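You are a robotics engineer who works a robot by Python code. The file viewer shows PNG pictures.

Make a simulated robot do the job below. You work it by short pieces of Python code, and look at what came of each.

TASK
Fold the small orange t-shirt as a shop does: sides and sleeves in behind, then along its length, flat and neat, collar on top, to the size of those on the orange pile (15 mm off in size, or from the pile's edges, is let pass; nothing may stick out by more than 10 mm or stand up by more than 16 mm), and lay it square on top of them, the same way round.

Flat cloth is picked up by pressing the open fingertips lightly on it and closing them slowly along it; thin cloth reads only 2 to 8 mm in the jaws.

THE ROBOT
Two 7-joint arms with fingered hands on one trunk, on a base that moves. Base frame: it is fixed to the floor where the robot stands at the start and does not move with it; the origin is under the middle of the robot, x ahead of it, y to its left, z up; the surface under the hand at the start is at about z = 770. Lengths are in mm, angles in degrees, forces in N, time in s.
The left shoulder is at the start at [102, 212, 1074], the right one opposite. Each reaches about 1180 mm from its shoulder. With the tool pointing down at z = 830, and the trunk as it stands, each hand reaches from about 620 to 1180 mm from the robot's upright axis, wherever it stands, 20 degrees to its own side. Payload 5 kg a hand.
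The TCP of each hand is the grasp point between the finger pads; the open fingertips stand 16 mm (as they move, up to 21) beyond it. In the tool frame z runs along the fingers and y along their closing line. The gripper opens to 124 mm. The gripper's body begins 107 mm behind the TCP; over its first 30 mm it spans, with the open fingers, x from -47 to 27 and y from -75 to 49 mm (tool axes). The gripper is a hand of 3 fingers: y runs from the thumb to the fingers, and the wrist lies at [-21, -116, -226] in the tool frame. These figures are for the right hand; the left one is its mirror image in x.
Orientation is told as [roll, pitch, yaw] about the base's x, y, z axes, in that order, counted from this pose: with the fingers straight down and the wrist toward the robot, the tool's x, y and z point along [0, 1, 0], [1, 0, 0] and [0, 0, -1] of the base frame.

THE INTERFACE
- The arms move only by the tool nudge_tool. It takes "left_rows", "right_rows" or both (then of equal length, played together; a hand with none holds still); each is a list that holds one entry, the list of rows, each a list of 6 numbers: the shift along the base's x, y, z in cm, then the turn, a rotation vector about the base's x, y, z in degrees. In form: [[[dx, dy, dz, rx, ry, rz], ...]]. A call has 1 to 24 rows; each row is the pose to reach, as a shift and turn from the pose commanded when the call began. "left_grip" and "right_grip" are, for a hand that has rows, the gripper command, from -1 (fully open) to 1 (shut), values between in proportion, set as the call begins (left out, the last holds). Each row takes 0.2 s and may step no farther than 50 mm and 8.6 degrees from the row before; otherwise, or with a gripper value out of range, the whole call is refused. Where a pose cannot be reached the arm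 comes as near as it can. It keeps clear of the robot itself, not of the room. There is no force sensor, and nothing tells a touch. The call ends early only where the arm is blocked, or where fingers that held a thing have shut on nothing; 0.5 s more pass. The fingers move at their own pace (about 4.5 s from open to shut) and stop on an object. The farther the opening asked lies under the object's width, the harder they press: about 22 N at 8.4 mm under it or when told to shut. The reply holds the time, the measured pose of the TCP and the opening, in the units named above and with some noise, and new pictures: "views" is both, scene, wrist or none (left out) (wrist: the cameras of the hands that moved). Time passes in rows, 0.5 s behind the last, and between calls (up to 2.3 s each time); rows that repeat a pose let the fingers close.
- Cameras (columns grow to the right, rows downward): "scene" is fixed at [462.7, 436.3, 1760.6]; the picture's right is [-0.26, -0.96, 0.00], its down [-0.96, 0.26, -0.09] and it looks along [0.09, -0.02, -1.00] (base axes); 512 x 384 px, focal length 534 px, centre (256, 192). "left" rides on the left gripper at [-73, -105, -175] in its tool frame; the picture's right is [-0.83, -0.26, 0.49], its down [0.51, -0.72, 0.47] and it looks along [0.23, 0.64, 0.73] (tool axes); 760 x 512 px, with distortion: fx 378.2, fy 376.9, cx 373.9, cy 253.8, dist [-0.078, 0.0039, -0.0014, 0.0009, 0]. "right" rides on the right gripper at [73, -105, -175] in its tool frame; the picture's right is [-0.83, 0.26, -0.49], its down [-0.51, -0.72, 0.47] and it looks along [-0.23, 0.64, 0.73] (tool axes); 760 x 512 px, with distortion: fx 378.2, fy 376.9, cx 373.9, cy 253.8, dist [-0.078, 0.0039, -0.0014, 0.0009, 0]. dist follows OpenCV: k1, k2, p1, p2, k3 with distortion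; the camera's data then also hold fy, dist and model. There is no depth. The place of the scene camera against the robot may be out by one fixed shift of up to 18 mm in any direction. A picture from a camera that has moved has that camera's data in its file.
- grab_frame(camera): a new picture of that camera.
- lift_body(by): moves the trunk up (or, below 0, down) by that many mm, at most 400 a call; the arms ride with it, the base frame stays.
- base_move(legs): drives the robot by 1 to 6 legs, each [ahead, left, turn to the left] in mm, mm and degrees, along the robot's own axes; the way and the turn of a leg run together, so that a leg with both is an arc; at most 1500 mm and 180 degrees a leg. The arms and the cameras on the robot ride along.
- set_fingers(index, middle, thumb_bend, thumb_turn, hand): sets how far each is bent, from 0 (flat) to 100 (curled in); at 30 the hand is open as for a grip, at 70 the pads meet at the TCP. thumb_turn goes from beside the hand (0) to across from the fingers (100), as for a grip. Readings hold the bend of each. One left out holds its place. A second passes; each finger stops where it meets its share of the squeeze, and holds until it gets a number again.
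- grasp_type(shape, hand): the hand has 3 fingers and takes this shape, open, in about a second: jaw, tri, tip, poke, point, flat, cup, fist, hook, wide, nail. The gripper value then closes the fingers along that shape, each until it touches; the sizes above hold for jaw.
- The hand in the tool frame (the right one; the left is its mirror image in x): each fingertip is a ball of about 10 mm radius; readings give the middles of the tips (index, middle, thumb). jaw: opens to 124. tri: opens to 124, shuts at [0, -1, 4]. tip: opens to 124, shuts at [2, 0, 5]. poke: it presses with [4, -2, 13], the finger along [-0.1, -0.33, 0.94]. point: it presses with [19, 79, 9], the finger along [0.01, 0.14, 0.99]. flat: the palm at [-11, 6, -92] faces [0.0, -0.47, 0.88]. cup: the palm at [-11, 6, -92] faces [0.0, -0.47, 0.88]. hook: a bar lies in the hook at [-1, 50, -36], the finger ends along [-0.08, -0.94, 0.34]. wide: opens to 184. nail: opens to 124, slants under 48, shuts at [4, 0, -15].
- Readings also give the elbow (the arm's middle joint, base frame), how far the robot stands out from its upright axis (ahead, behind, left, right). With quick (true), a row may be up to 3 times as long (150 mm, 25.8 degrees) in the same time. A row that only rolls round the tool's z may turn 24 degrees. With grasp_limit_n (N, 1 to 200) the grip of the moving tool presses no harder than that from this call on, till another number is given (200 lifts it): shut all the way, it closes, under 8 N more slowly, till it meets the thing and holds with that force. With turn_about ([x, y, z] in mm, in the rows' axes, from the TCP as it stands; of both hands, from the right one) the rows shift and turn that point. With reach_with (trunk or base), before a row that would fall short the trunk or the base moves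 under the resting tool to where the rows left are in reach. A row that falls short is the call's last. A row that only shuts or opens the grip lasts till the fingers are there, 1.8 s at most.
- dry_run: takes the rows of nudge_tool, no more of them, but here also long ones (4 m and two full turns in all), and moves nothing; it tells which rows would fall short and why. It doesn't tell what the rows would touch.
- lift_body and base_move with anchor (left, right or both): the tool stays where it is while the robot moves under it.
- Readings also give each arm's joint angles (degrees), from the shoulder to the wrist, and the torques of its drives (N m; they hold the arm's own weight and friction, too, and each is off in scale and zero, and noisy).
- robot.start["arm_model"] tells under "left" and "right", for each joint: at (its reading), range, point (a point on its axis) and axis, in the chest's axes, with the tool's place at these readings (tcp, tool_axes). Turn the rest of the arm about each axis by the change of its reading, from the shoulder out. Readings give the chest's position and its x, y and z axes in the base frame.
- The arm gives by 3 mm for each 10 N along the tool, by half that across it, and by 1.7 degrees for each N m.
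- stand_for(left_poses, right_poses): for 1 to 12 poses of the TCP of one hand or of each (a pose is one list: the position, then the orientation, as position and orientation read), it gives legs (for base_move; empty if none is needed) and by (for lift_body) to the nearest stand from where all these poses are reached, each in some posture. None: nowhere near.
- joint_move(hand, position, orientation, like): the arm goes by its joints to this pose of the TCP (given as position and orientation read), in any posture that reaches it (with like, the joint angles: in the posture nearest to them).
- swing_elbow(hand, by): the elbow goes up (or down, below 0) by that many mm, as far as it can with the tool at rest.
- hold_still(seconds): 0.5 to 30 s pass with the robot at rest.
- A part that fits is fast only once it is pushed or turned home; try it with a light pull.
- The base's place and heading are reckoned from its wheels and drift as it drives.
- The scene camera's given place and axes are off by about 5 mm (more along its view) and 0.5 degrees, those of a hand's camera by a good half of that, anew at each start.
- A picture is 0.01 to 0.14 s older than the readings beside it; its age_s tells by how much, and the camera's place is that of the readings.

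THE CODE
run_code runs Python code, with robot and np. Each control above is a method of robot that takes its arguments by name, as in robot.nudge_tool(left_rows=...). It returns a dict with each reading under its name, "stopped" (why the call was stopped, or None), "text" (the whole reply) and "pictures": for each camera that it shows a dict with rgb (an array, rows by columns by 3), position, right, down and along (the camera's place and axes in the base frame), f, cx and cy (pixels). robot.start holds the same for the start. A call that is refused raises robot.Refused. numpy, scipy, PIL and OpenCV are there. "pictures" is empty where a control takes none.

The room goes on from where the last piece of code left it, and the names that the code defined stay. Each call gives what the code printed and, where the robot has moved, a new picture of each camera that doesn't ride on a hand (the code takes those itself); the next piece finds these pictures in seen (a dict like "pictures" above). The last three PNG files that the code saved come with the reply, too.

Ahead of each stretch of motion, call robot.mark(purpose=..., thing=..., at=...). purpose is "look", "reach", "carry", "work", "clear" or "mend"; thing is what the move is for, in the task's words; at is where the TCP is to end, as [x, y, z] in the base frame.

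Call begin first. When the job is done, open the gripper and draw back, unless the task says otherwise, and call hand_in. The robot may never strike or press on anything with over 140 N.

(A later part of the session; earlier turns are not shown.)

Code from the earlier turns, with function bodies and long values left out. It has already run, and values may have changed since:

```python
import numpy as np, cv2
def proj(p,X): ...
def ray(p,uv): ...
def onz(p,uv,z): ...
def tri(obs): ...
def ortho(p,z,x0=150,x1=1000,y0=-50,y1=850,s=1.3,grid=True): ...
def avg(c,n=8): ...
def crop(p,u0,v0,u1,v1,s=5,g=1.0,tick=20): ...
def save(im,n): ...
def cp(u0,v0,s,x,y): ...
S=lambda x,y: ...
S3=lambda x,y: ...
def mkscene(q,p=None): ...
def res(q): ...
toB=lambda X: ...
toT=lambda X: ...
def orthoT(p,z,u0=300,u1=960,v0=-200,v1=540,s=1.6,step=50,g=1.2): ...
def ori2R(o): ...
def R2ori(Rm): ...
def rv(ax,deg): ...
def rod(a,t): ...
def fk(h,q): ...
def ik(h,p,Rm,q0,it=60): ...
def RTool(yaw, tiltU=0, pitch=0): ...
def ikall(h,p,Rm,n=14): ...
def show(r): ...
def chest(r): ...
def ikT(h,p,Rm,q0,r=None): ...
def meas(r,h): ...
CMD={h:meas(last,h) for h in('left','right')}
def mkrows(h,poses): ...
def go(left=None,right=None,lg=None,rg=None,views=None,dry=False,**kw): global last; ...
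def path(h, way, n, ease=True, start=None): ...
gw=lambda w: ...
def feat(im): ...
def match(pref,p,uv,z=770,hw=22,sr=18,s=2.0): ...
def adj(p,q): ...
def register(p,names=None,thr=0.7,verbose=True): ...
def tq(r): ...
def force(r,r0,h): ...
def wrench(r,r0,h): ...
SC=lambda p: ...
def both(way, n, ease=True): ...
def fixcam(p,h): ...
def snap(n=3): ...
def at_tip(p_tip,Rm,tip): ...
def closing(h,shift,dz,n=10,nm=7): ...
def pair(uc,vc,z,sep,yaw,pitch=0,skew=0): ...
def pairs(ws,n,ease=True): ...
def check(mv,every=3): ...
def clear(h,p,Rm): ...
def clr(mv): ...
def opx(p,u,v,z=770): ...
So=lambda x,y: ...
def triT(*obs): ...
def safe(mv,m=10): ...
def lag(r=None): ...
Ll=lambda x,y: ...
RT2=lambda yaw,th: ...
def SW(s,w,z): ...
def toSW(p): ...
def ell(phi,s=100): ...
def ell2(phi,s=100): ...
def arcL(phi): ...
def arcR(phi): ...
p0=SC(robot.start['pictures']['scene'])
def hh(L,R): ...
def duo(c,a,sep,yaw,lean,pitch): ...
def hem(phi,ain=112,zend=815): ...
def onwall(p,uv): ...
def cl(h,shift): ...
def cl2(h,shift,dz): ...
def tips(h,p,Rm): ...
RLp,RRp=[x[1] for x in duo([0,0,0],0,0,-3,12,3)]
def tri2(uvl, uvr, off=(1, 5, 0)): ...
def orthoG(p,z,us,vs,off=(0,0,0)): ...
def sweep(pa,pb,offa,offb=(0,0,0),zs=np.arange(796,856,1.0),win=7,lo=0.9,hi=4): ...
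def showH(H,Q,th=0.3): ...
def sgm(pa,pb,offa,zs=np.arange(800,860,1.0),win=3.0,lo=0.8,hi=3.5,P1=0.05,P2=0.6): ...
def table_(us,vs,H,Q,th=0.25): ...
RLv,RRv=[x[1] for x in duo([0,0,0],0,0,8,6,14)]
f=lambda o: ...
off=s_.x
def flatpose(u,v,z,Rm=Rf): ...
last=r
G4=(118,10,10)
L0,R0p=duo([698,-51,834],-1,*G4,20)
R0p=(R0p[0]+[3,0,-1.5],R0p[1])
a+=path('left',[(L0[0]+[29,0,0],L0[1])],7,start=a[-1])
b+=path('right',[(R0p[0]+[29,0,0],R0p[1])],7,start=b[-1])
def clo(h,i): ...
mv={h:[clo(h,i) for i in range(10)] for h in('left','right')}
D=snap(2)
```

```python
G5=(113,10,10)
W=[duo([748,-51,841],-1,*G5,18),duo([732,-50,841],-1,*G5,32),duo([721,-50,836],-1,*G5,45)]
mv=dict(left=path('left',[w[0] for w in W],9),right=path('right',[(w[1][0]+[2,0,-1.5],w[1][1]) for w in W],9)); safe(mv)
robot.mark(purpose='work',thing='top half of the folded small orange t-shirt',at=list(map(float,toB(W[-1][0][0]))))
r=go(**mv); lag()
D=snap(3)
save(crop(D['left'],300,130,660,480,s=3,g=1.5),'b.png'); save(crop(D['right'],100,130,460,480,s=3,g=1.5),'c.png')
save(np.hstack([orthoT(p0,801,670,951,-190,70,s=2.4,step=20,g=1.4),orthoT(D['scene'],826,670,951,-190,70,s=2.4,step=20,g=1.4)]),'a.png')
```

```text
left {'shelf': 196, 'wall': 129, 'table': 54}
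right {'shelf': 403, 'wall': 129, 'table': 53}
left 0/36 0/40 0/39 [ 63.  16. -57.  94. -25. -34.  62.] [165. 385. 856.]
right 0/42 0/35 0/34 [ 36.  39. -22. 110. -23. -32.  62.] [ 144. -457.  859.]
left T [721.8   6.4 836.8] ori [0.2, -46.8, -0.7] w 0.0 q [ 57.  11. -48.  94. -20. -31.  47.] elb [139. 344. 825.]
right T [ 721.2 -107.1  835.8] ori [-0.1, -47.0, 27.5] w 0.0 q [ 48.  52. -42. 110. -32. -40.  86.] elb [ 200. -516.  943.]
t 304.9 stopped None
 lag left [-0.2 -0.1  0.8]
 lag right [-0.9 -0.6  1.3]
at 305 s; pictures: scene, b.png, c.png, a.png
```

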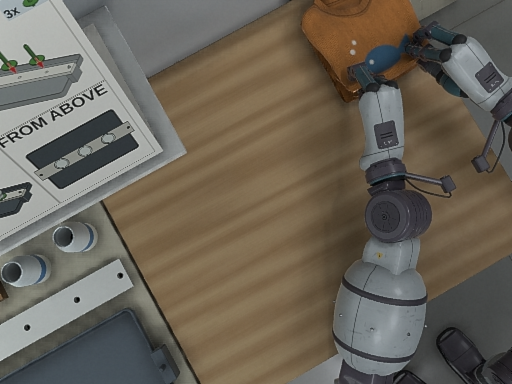

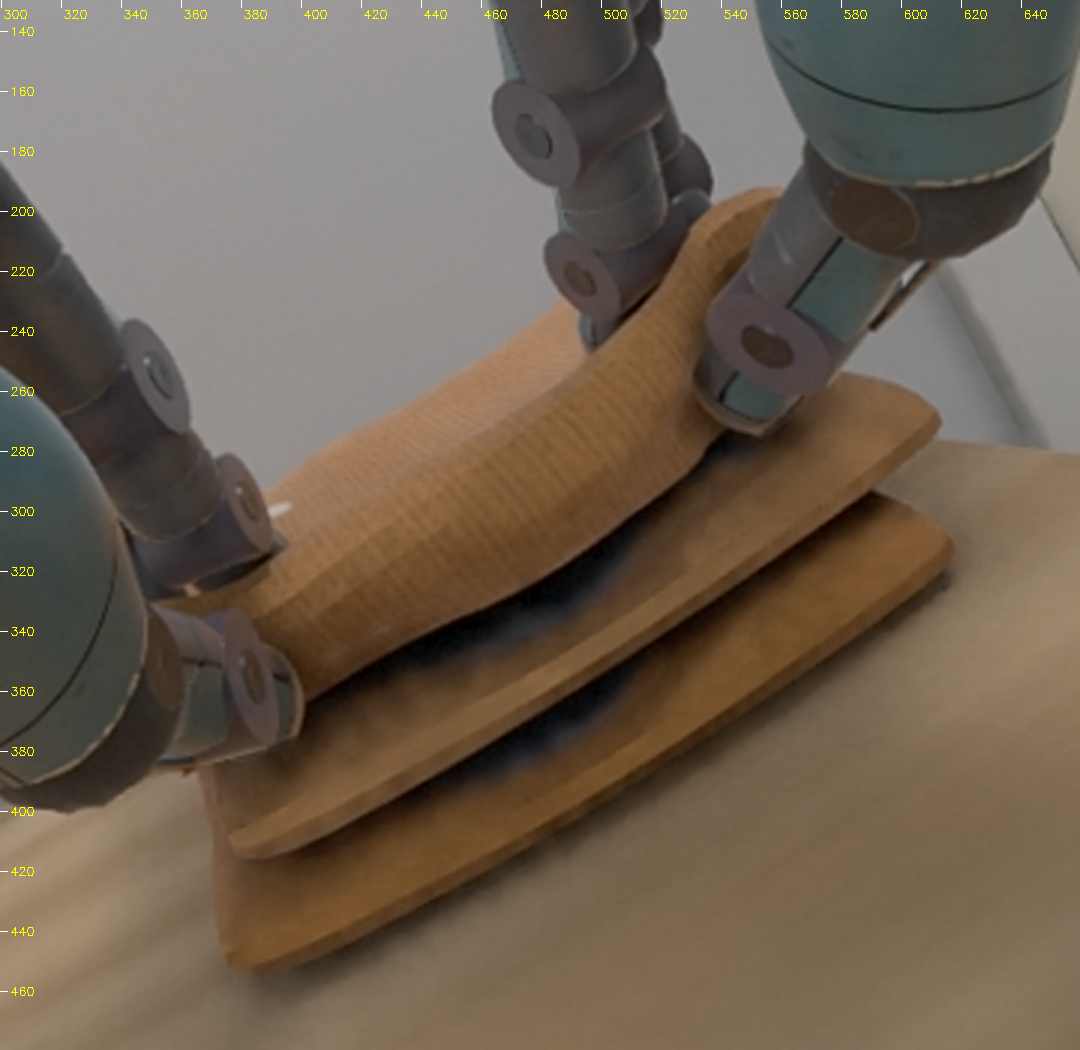

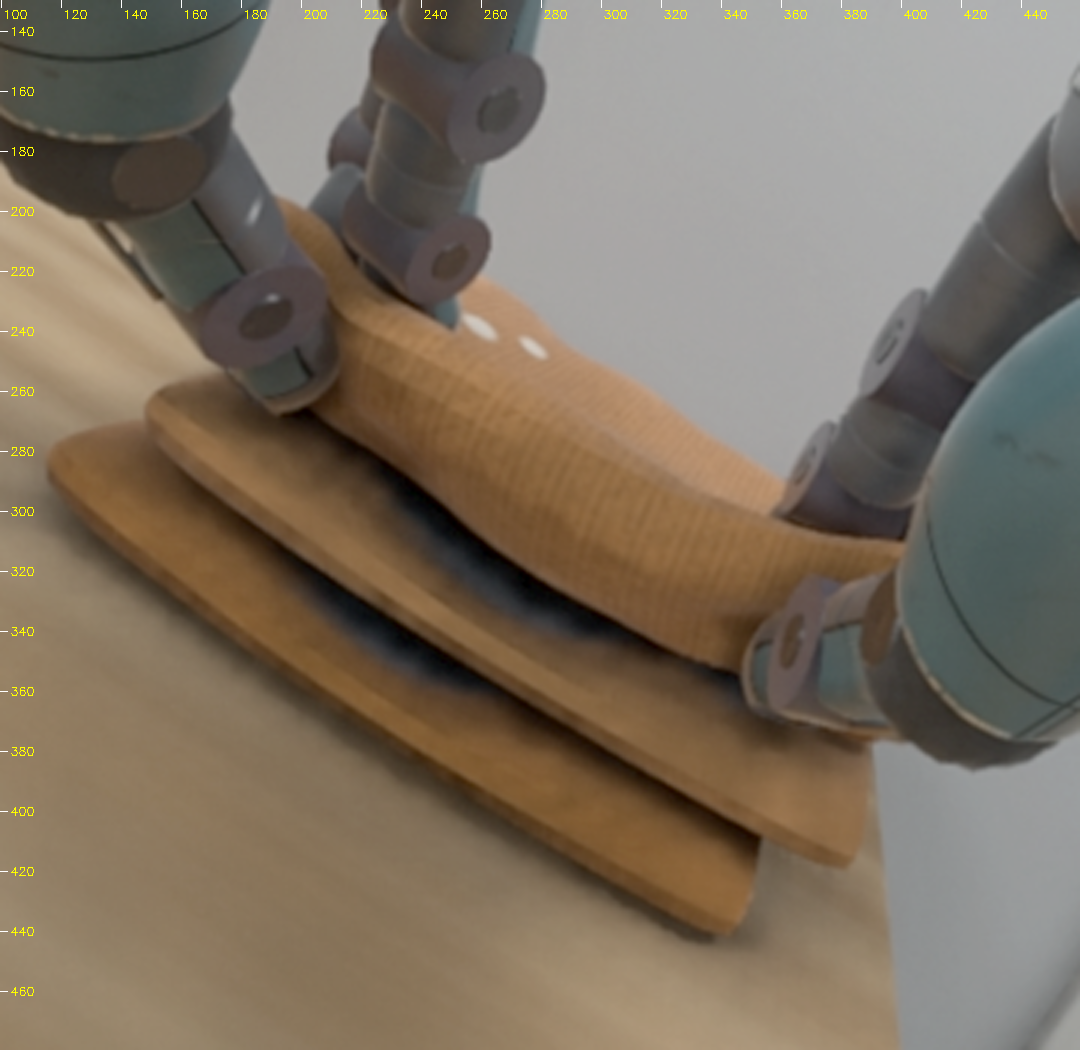

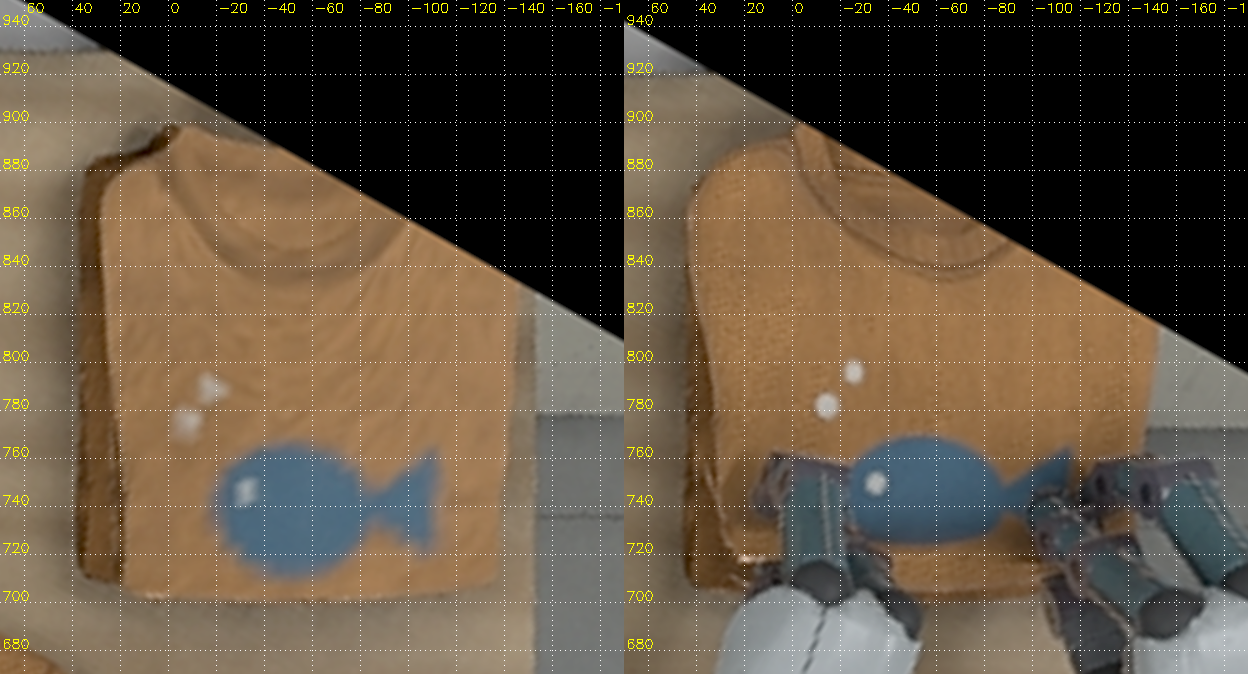

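```python
D=snap(3)
im=np.hstack([orthoT(p0,801,670,951,-190,70,s=2.4,step=20,g=1.4),orthoT(D['scene'],826,670,951,-190,70,s=2.4,step=20,g=1.4)])
save(im,'a.png')
save(np.hstack([D['left']['rgb'],D['right']['rgb']]),'b.png')
print(CMD, meas(last,'left'), meas(last,'right'))
print(RLp,RRp)
```

```text
{'left': (array([722. ,   6.5, 836. ]), array([[ 0.3,  0.7,  0.7],
       [ 1. , -0.2, -0.2],
       [ 0. ,  0.7, -0.7]])), 'right': (array([ 722. , -106.5,  834.5]), array([[-0.2,  0.7,  0.7],
       [ 1. ,  0.2,  0.2],
       [-0. ,  0.7, -0.7]]))} (array([721.8,   6.4, 836.8]), array([[ 0.3,  0.7,  0.7],
       [ 1. , -0.2, -0.2],
       [ 0. ,  0.7, -0.7]])) (array([ 721.2, -107.1,  835.8]), array([[-0.2,  0.7,  0.7],
       [ 1. ,  0.2,  0.2],
       [-0. ,  0.7, -0.7]]))
[[-0.   1.   0.1]
 [ 1.   0.1 -0.2]
 [-0.2  0.1 -1. ]] [[ 0.   1.   0.1]
 [ 1.  -0.1  0.2]
 [ 0.2  0.1 -1. ]]
at 305 s; pictures: a.png, b.png
```

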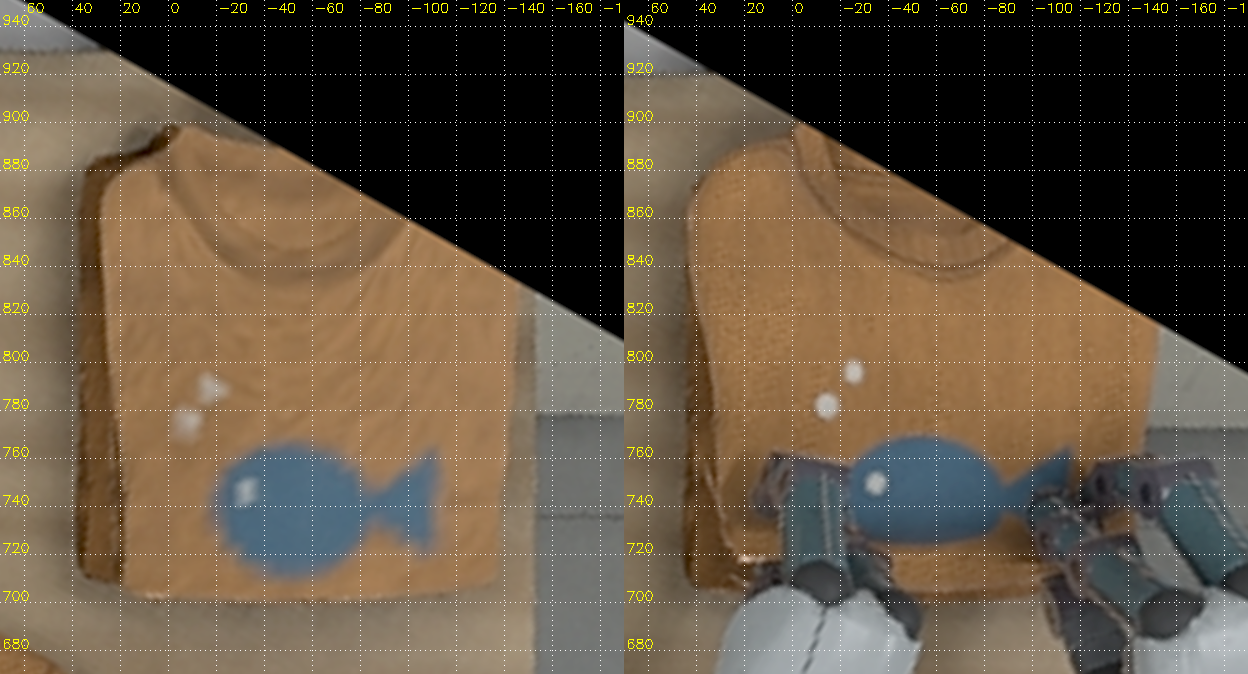

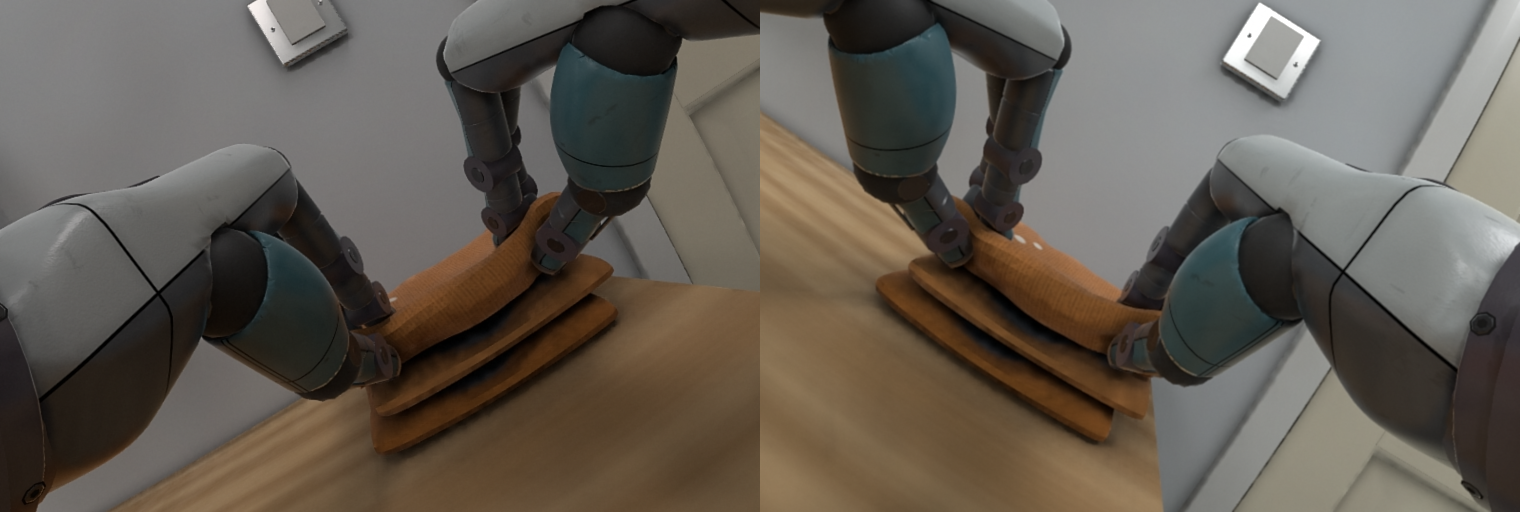

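```python
def pair(c,pitch):
    L,R=duo(c,-1,*G5,pitch); return L,(R[0]+np.array([2,0,-1.5]),R[1])
rows=[pair([721+du,-50,836+dz],p) for du,dz,p in((0,1,46),(-1,3,45),(-3,7,43),(-6,13,41))]
mv=dict(left=[r[0] for r in rows],right=[r[1] for r in rows]); safe(mv)
robot.mark(purpose='clear',thing='small orange t-shirt',at=list(map(float,toB(rows[-1][0][0]))))
r=go(**mv,lg=gw(28),rg=gw(28))
D=snap(2)
save(np.hstack([D['left']['rgb'],D['right']['rgb']]),'b.png')
im=np.hstack([orthoT(p0,801,670,951,-190,70,s=2.4,step=20,g=1.4),orthoT(D['scene'],826,670,951,-190,70,s=2.4,step=20,g=1.4)])
save(im,'a.png')
```

```text
left {'shelf': 274, 'wall': 190, 'table': 54}
right {'shelf': 423, 'wall': 190, 'table': 53}
left 0/36 0/40 [ 65.  17. -58.  97. -16. -39.  58.] [178. 397. 870.]
right 0/34 0/32 [ 40.  45. -27. 112. -16. -38.  63.] [ 168. -486.  893.]
left T [716.    5.6 849.3] ori [-1.5, -43.1, 0.6] w 27.6 q [ 60.  13. -51.  97. -13. -37.  47.] elb [156. 363. 840.]
right T [ 714.7 -106.5  848. ] ori [1.0, -43.2, 27.2] w 28.6 q [ 51.  55. -45. 112. -23. -42.  82.] elb [ 212. -529.  967.]
t 306.5 stopped None
at 307 s; pictures: scene, b.png, a.png
```

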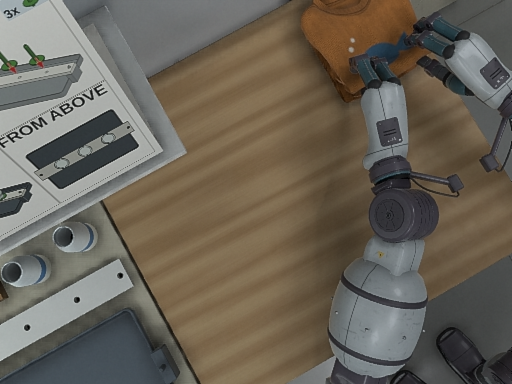

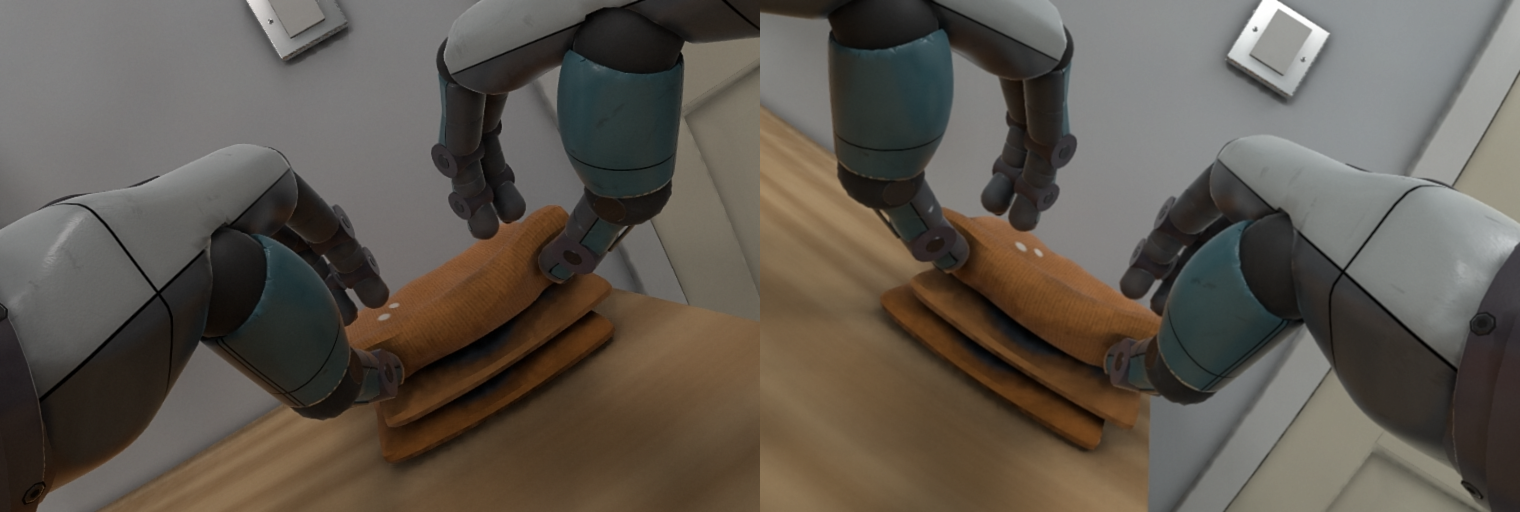

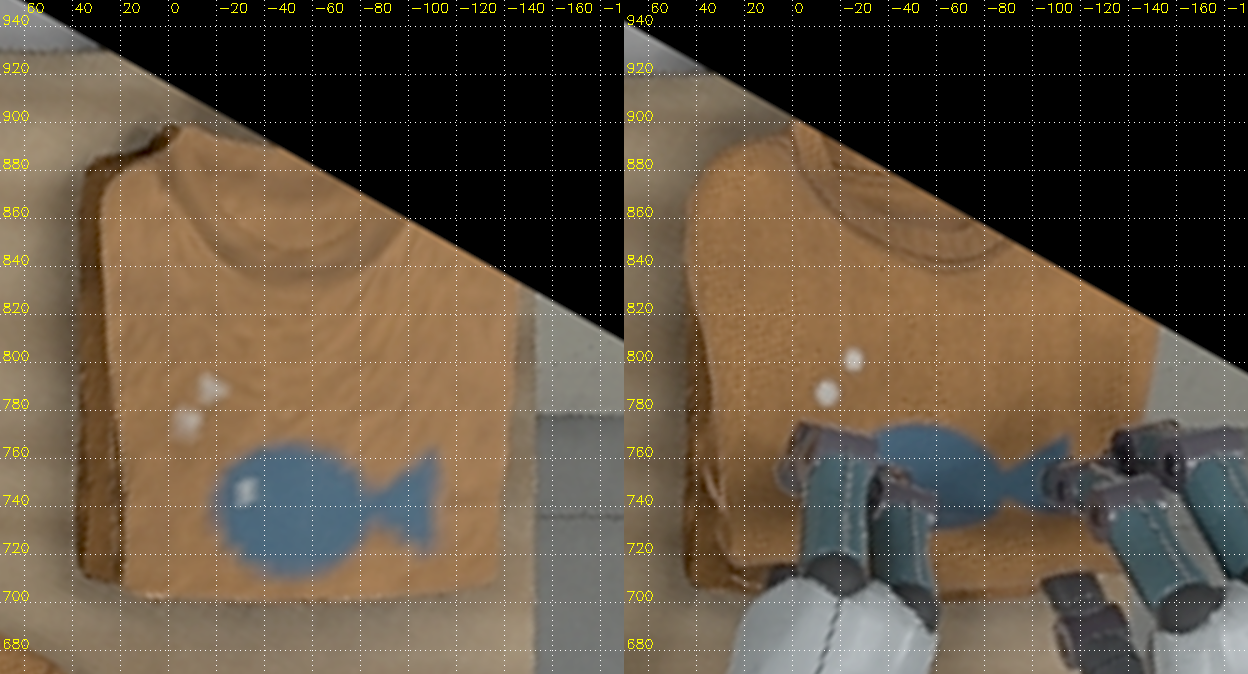

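```python
Lb,Rb=pair([703,-50,860],38)
Lc,Rc=pair([694,-50,885],30)
mv=dict(left=path('left',[Lb,(Lc[0]+[0,25,0],Lc[1]),(np.array([700,105,905.]),RLv)],12),right=path('right',[Rb,(Rc[0]+[0,-25,0],Rc[1]),(np.array([702,-200,905.]),RRv)],12)); safe(mv)
robot.mark(purpose='clear',thing='small orange t-shirt',at=list(map(float,toB([700,105,905.]))))
r=go(**mv)
D=snap(12)
save(np.hstack([D['left']['rgb'],D['right']['rgb']]),'b.png')
im=np.hstack([orthoT(p0,801,670,951,-190,70,s=2.4,step=20,g=1.4),orthoT(D['scene'],826,670,951,-190,70,s=2.4,step=20,g=1.4)])
save(im,'a.png')
im=np.hstack([orthoT(D['left'],826,670,951,-190,70,s=2.4,step=20,g=1.4),orthoT(D['right'],826,670,951,-190,70,s=2.4,step=20,g=1.4)])
save(im,'c.png')
us,vs,H,Q=sgm(D['left'],D['right'],off,lo=0.9,hi=4,win=3.5); table_(us,vs,H,Q)
```

```text
left {'shelf': 162, 'wall': 186, 'table': 79}
right {'shelf': 421, 'wall': 184, 'table': 77}
left 0/39 0/41 0/42 0/43 [ 85.  27. -64. 101.  28. -63.  49.] [ 242.  487. 1003.]
right 0/30 0/26 0/27 0/30 [ 61.  66. -39. 114.  33. -55.  53.] [ 226. -576. 1060.]
left T [699.7 104.6 905.4] ori [-4.2, -15.9, 6.2] w 27.6 q [ 75.  21. -50. 101.  24. -68.  37.] elb [221. 440. 934.]
right T [ 700.8 -199.8  906.2] ori [4.2, -16.1, 22.8] w 28.6 q [ 70.  69. -50. 114.  33. -52.  58.] elb [ 233. -586. 1097.]
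t 309.4 stopped None
       35   25   15    5   -5  -15  -25  -35  -45  -55  -65  -75  -85  -95 -105 -115 -125 -135 -145 -155
 899  818  818  817  817  817  817  809  806  806  806  805  807  807  812  813  812  808  810  809  814
 889  821  823  824  822  818  815  812  812  811  811  812  813  813  813  814  815  815  816  816  816
 879  824  826  830  823  820  832  815  818  815  818  818  818  819  816  816  817  821  823  820  819
 869  824  825  829  837  823  827  818  825  827  824  825  821  818  817  819  820  828  826  822  821
 859  842  842  843  844  845  843  810  830  833  832  831  823  822  838  840  840  836  829  823  823
 849  845  848  849  848  851  829  821  826  839  833  828  827  827  844  845    .  842  840  812  812
 839  854  855  855  849  832  833  830  829  831  831  829  832  830  850  830  830  845  846  814  815
 829  825  836  840  841  837  837  835  834  834  834  833  834  833  856  856  826  830  843  834  832
 819  822  836  842  844  839  835  836  836  838  838  838  837  837  836  857  837  837  845  833  832
 809  818  839  840  841  841  838  837  837  838  838  838  837  836  836  836  837  838  839  835  832
 799  821  841  840  841  840  838  837  836  836  837  837  836  834  834  834  835  837  839  833  833
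 789  825  843  840  840  839  837  835  835  831  832  833  833  831  831  831  833  836  805  804  817
 779  825  820  840  839  838  836  835  831  830  831  832  831  829  829  830  831  833  838  858  859
 769  822  837    .  838  837  835  832  830  828  829  830  829  829  829  831  831  833  842  836  836
 759  822  848  852  838  835  833  831  830  829  830  829  828  828  832  833  831  818  809  809  832
 749  822  859  853  836  835  833  831  828  827  838  834  830  830  832  832  832  831    .  818  829
 739  824  838  859  837  836  834  834  828  829  844  836  832  832  832  833  833  832  850  824  828
 729  827  840  800  839  839  838  836  833  828  823  827  832  833  834  835  836  844  842  823  822
 719  829  850  800  814  840  839  836  835  833  832  835  835  833  838  838  856  834  833  827  818
 709  835  858  801  811  821  817  807  803  804  800  800  837  838  839  841  844  859  850  816  814
 699  800  800  800  801  800  815  809  807  804  800  800  807  837  839  841  842  853  813  802  842
 689  800  814  809  808  810  810  810  807  806  806  807  828  828  826  826  807  807  823  824  839
at 309 s; pictures: scene, b.png, a.png, c.png
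```

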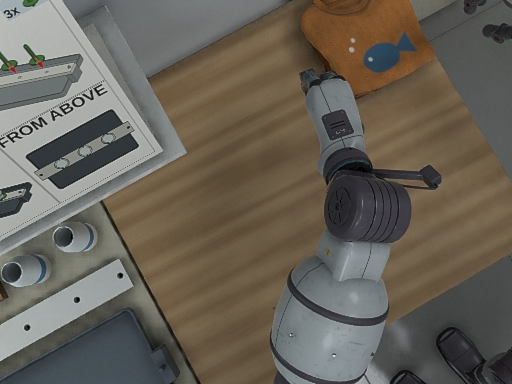

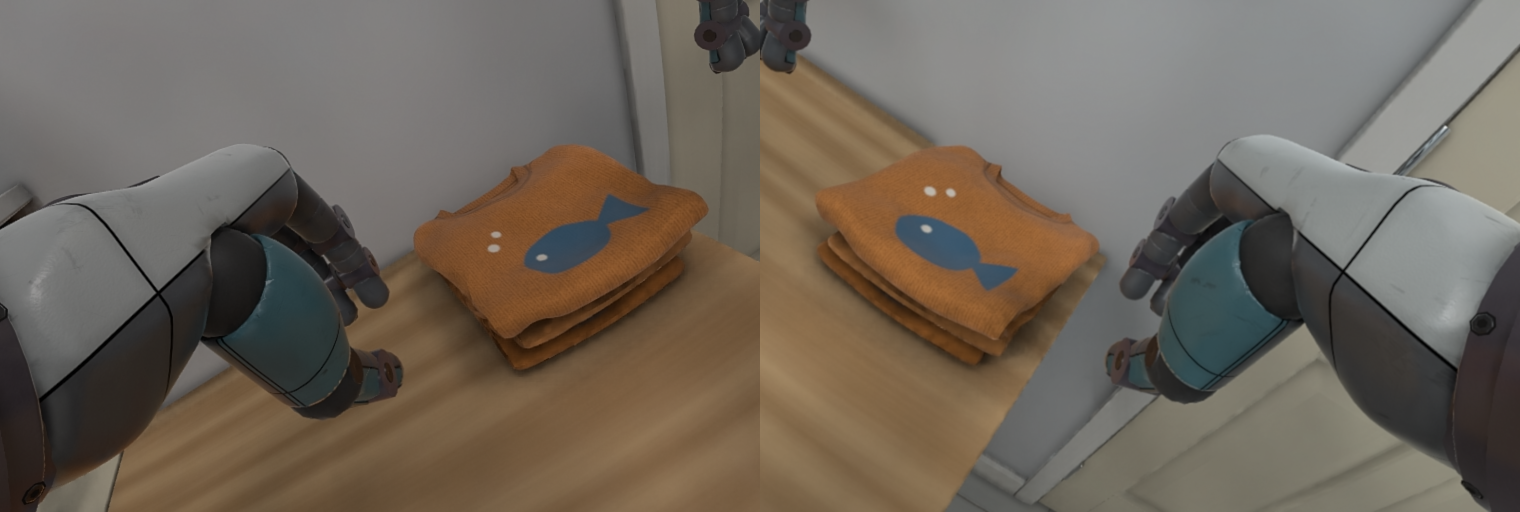

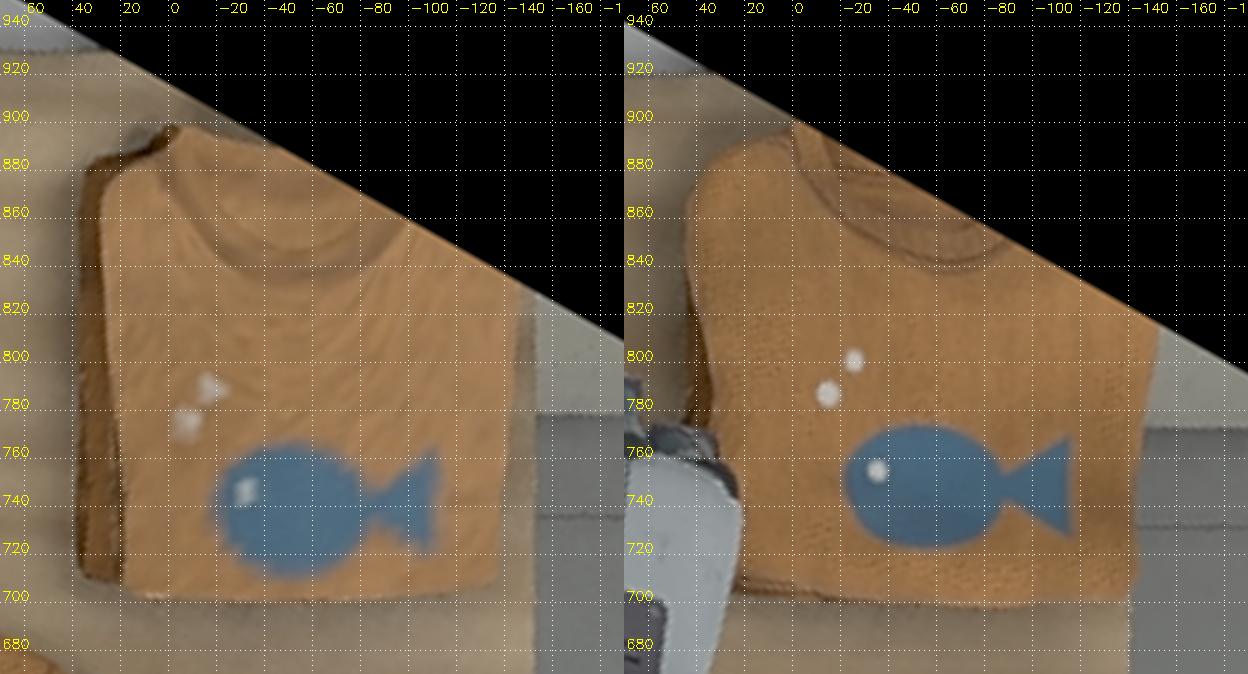

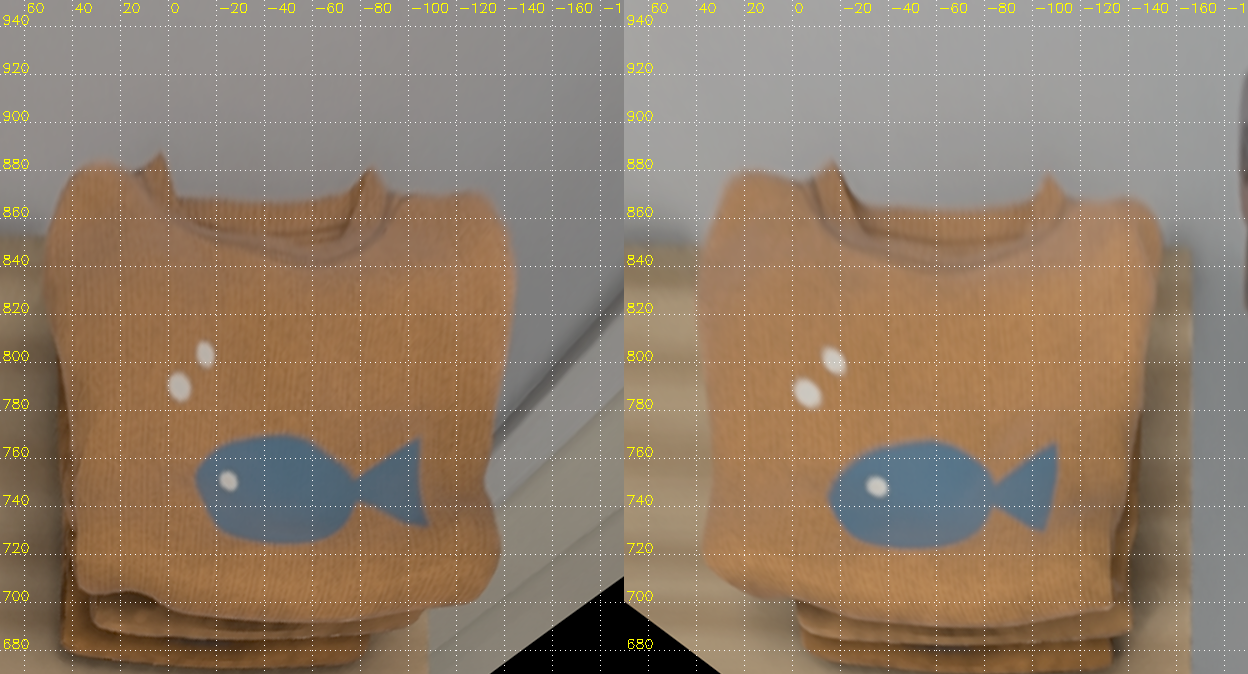

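```python
def zoom(p,x0,y0,x1,y1,s=4,g=1.4):
    im=cv2.resize(p['rgb'][y0:y1,x0:x1],None,fx=s,fy=s,interpolation=cv2.INTER_CUBIC)
    im=((im/255.)**(1/g)*255).astype(np.uint8).copy()
    for x in range((x0//20+1)*20,x1,20):
        c=int((x-x0+0.5)*s); im[:8,c]=255; cv2.putText(im,str(x),(c-12,22),0,0.4,(255,255,0),1)
    for y in range((y0//20+1)*20,y1,20):
        c=int((y-y0+0.5)*s); im[c,:8]=255; cv2.putText(im,str(y),(10,c+4),0,0.4,(255,255,0),1)
    return im
save(zoom(D['left'],400,130,720,380),'a.png')
save(zoom(D['right'],45,130,365,380),'b.png')
D9=D
```

```text
at 309 s; pictures: a.png, b.png
```

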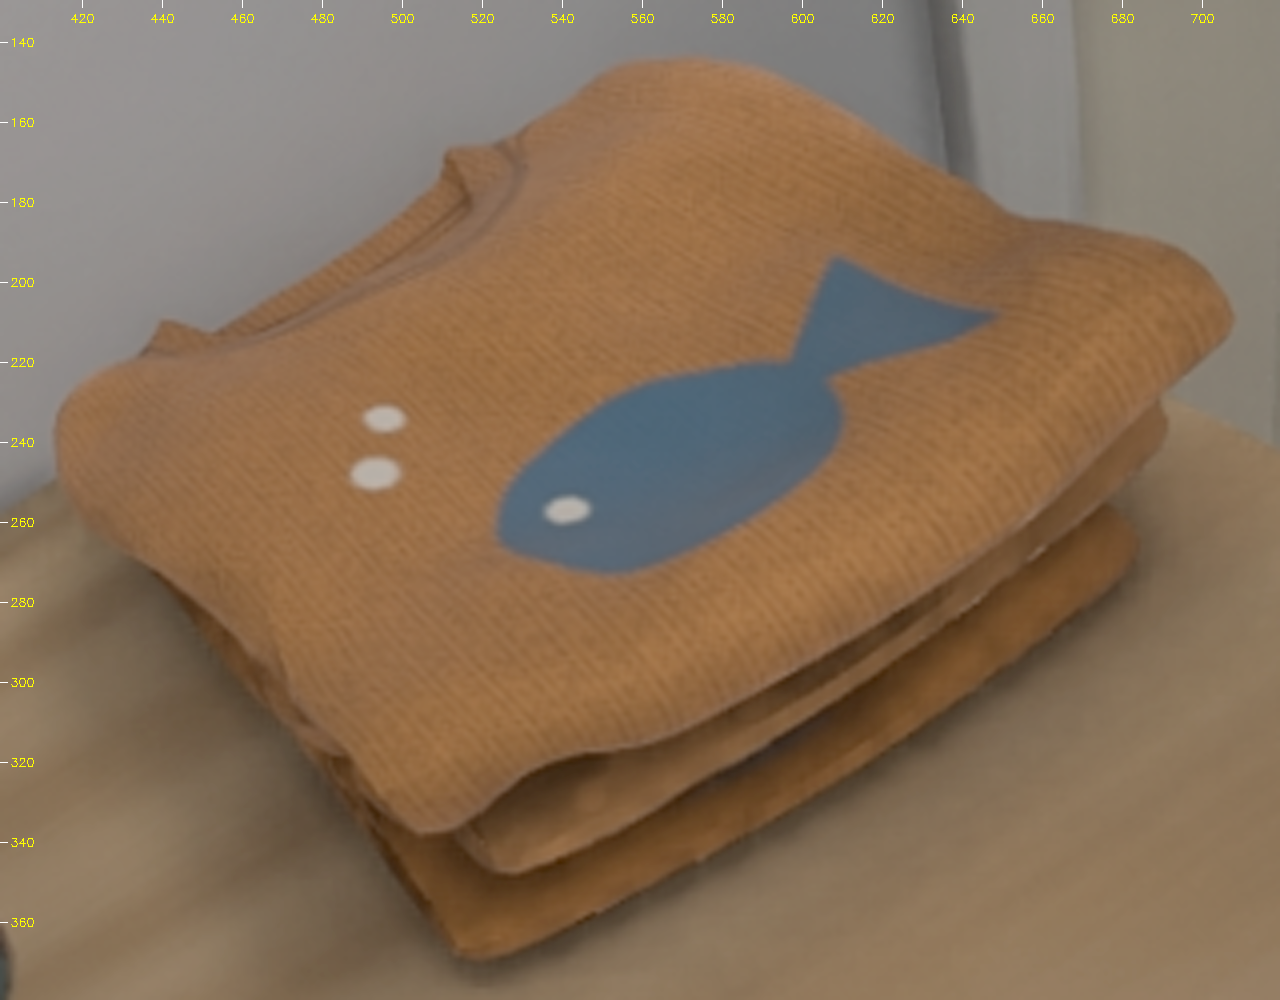

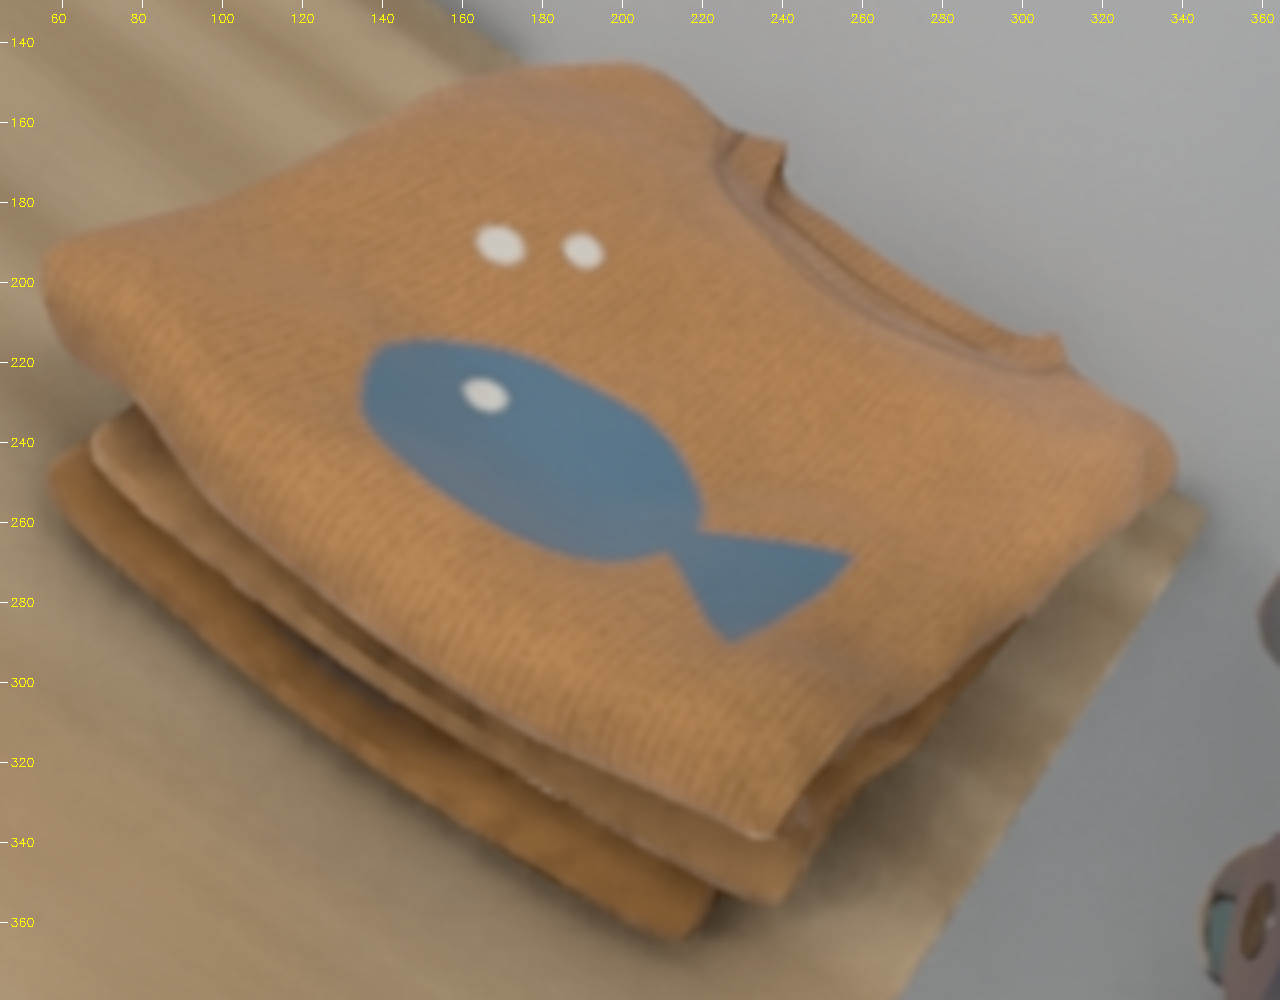

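```python
for nm,a,b in [('collarL',(441,209.5),(241,165.5)),('collarR',(511,167),(309,213)),('bubU',(495.5,234),(190.3,192)),('bubL',(493.3,247.5),(169.7,190.5)),('eye',(541.3,257),(165.8,228.3)),('tailfar',(608,193.5),(258,268)),('tailnear',(649,208),(227,290))]:
    print(nm,tri2(a,b,off))
print(RLv,RRv)
```

```text
[895.3 -12.2 818.2] [[-0.1, -0.2], [-0.2, 0.2]]
collarL [895.3 -12.2 818.2]
[ 896.1 -103.5  814.2] [[-0.1, -0.3], [-0.2, 0.3]]
collarR [ 896.1 -103.5  814.2]
[788.6 -23.9 836.2] [[-0.1, -0.1], [-0.1, 0.1]]
bubU [788.6 -23.9 836.2]
[775.4 -13.7 836.6] [[-0.0, -0.1], [-0.1, 0.1]]
bubL [775.4 -13.7 836.6]
[746.3 -36.5 827.9] [[-0.1, -0.1], [-0.1, 0.1]]
eye [746.3 -36.5 827.9]
[ 759.8 -111.3  832.6] [[-0.4, -0.5], [-0.4, 0.6]]
tailfar [ 759.8 -111.3  832.6]
[ 717.2 -108.6  840.6] [[-0.2, -0.3], [-0.3, 0.3]]
tailnear [ 717.2 -108.6  840.6]
[[ 0.2  1.   0.3]
 [ 1.  -0.1 -0.1]
 [-0.1  0.3 -1. ]] [[-0.2  1.   0.3]
 [ 1.   0.1  0.1]
 [ 0.1  0.3 -1. ]]
at 309 s; pictures: none, as the robot has not moved
```

```python
print({k:v for k,v in last.items() if k not in('text','pictures')})
for h,Rm,p in(('left',RLp,[832,40,827]),('right',RRp,[830,-142,826])):
    print(h,tips(h,np.array(p,float),Rm))
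for c in('left','right','scene'): print(c,toT(np.array(D[c]['position'])))
for nm,uv,z in[('bubU',None,836.2)]:
    pass
im=orthoT(D['scene'],836,730,830,-130,10,s=8,step=10,g=1.4); save(im,'a.png')
```

```text
{'stopped': None, 'time': 309.4, 'left_position': [651.2, 276.5, 905.4], 'left_orientation': [-4.2, -15.9, 6.2], 'left_width': 27.6, 'left_shape': 'jaw', 'left_bend': [61.0, 61.0, 61.0, 100.0], 'left_fingertips': [[-8.6, 24.1, 4.4], [15.6, 23.8, 5.5], [0.7, -25.2, 3.8]], 'left_joint angles': [75.1, 20.9, -50.1, 100.6, 23.7, -67.6, 37.3], 'left_joint torques': [40.46, -0.42, 11.42, 9.78, -1.02, 0.56, 0.15], 'left_elbow': [104.1, 480.9, 934.1], 'right_position': [728.5, -18.0, 906.2], 'right_orientation': [4.2, -16.1, 22.8], 'right_width': 28.6, 'right_shape': 'jaw', 'right_bend': [61.0, 61.0, 61.0, 100.0], 'right_fingertips': [[8.1, 23.9, 4.7], [-16.1, 25.0, 4.6], [0.5, -24.7, 3.7]], 'right_joint angles': [69.5, 69.2, -50.2, 114.3, 33.3, -51.7, 58.2], 'right_joint torques': [27.84, 16.04, 18.73, 7.47, -0.87, 0.92, 0.11], 'right_elbow': [372.0, -509.0, 1096.9], "left joints allow a turn about the tool's z of": [210.0, -100.0], "right joints allow a turn about the tool's z of": [120.0, -210.0], 'trunk travel left (down, up)': [-423.0, 141.0], 'robot x, y, heading': [-120.0, -26.3, 26.6], 'stands out': [890.0, 260.0, 440.0, 740.0], 'chest position': [-65.7, -1.6, 1237.9], 'chest axes': [[0.7896, 0.3947, -0.4698], [-0.4471, 0.8945, -0.0001], [0.4202, 0.2101, 0.8828]]}
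left [array([856.7,  32. , 826. ]), array([855.5,  55.4, 819.8]), array([807.1,  38.5, 821.6])]
right [array([ 854.5, -134.4,  824.6]), array([ 854.6, -158.2,  819.7]), array([ 805.7, -139.4,  821. ])]
left [ 543.    65.9 1047.9]
right [ 540.  -164.2 1045.6]
scene [ 567.3  303.9 1757.6]
at 309 s; pictures: a.png
```

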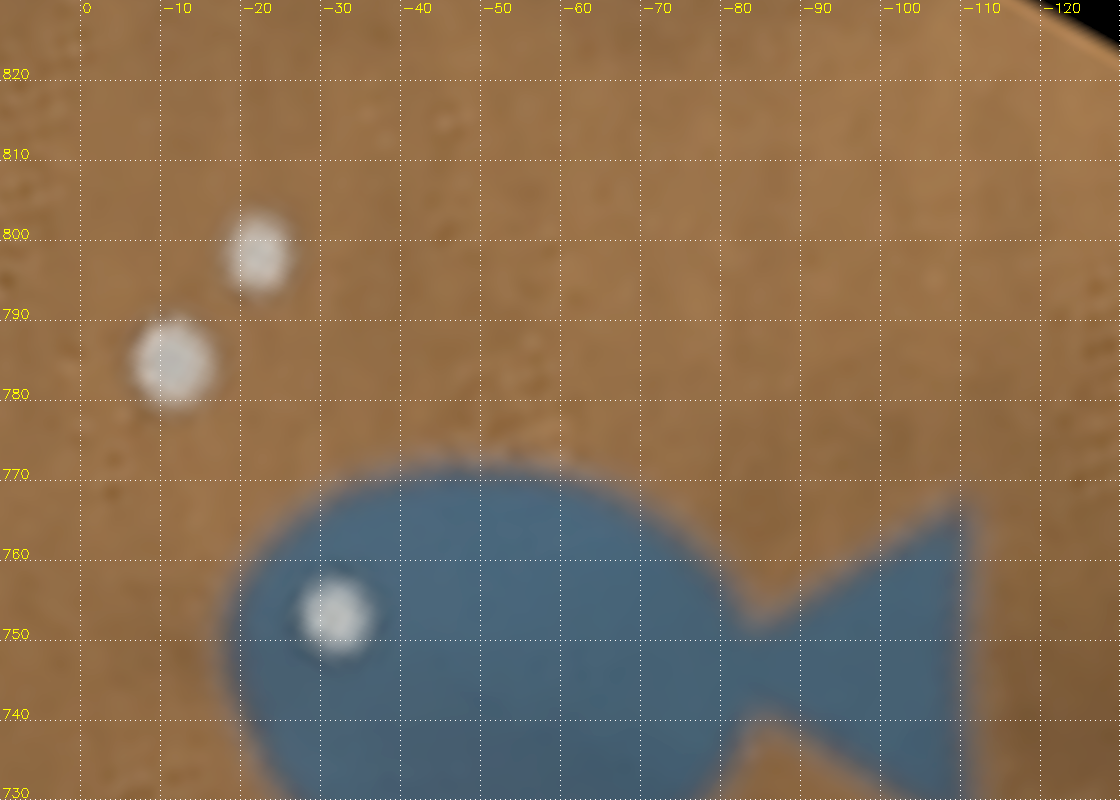

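```python
mv=dict(left=path('left',[(np.array([800,88,885.]),RLp),(np.array([830,79,848.]),RLp),(np.array([832,77,824.]),RLp)],11),
        right=path('right',[(np.array([798,-188,885.]),RRp),(np.array([827,-180,848.]),RRp),(np.array([829,-178,823.]),RRp)],11)); safe(mv)
robot.mark(purpose='reach',thing='small orange t-shirt (side folds at the shoulders)',at=list(map(float,toB([832,77,824.]))))
r=go(**mv)
D=snap(3)
save(np.hstack([D['left']['rgb'],D['right']['rgb']]),'b.png')
im=np.hstack([orthoT(p0,801,670,951,-190,110,s=2.2,step=20,g=1.4),orthoT(D['scene'],826,670,951,-190,110,s=2.2,step=20,g=1.4)])
save(im,'a.png')
```

```text
left {'shelf': 115, 'wall': 41, 'table': 90}
right {'shelf': 440, 'wall': 44, 'table': 89}
left 0/46 0/42 0/35 0/34 [ 92.  11. -68.  64.  40. -55.  49.] [ 322.  370. 1032.]
right 0/32 0/45 0/58 0/59 [ 79.  52. -55.  85.  45. -54.  52.] [ 327. -483. 1042.]
left T [832.5  76.2 823.4] ori [-12.3, -3.6, 17.5] w 27.6 q [ 82.   5. -48.  64.  28. -61.  37.] elb [301. 322. 971.]
right T [ 828.  -178.3  823.2] ori [12.0, -3.6, 11.4] w 28.6 q [ 77.  51. -52.  85.  44. -54.  51.] elb [ 325. -482. 1036.]
t 312.0 stopped None
at 312 s; pictures: scene, b.png, a.png
```

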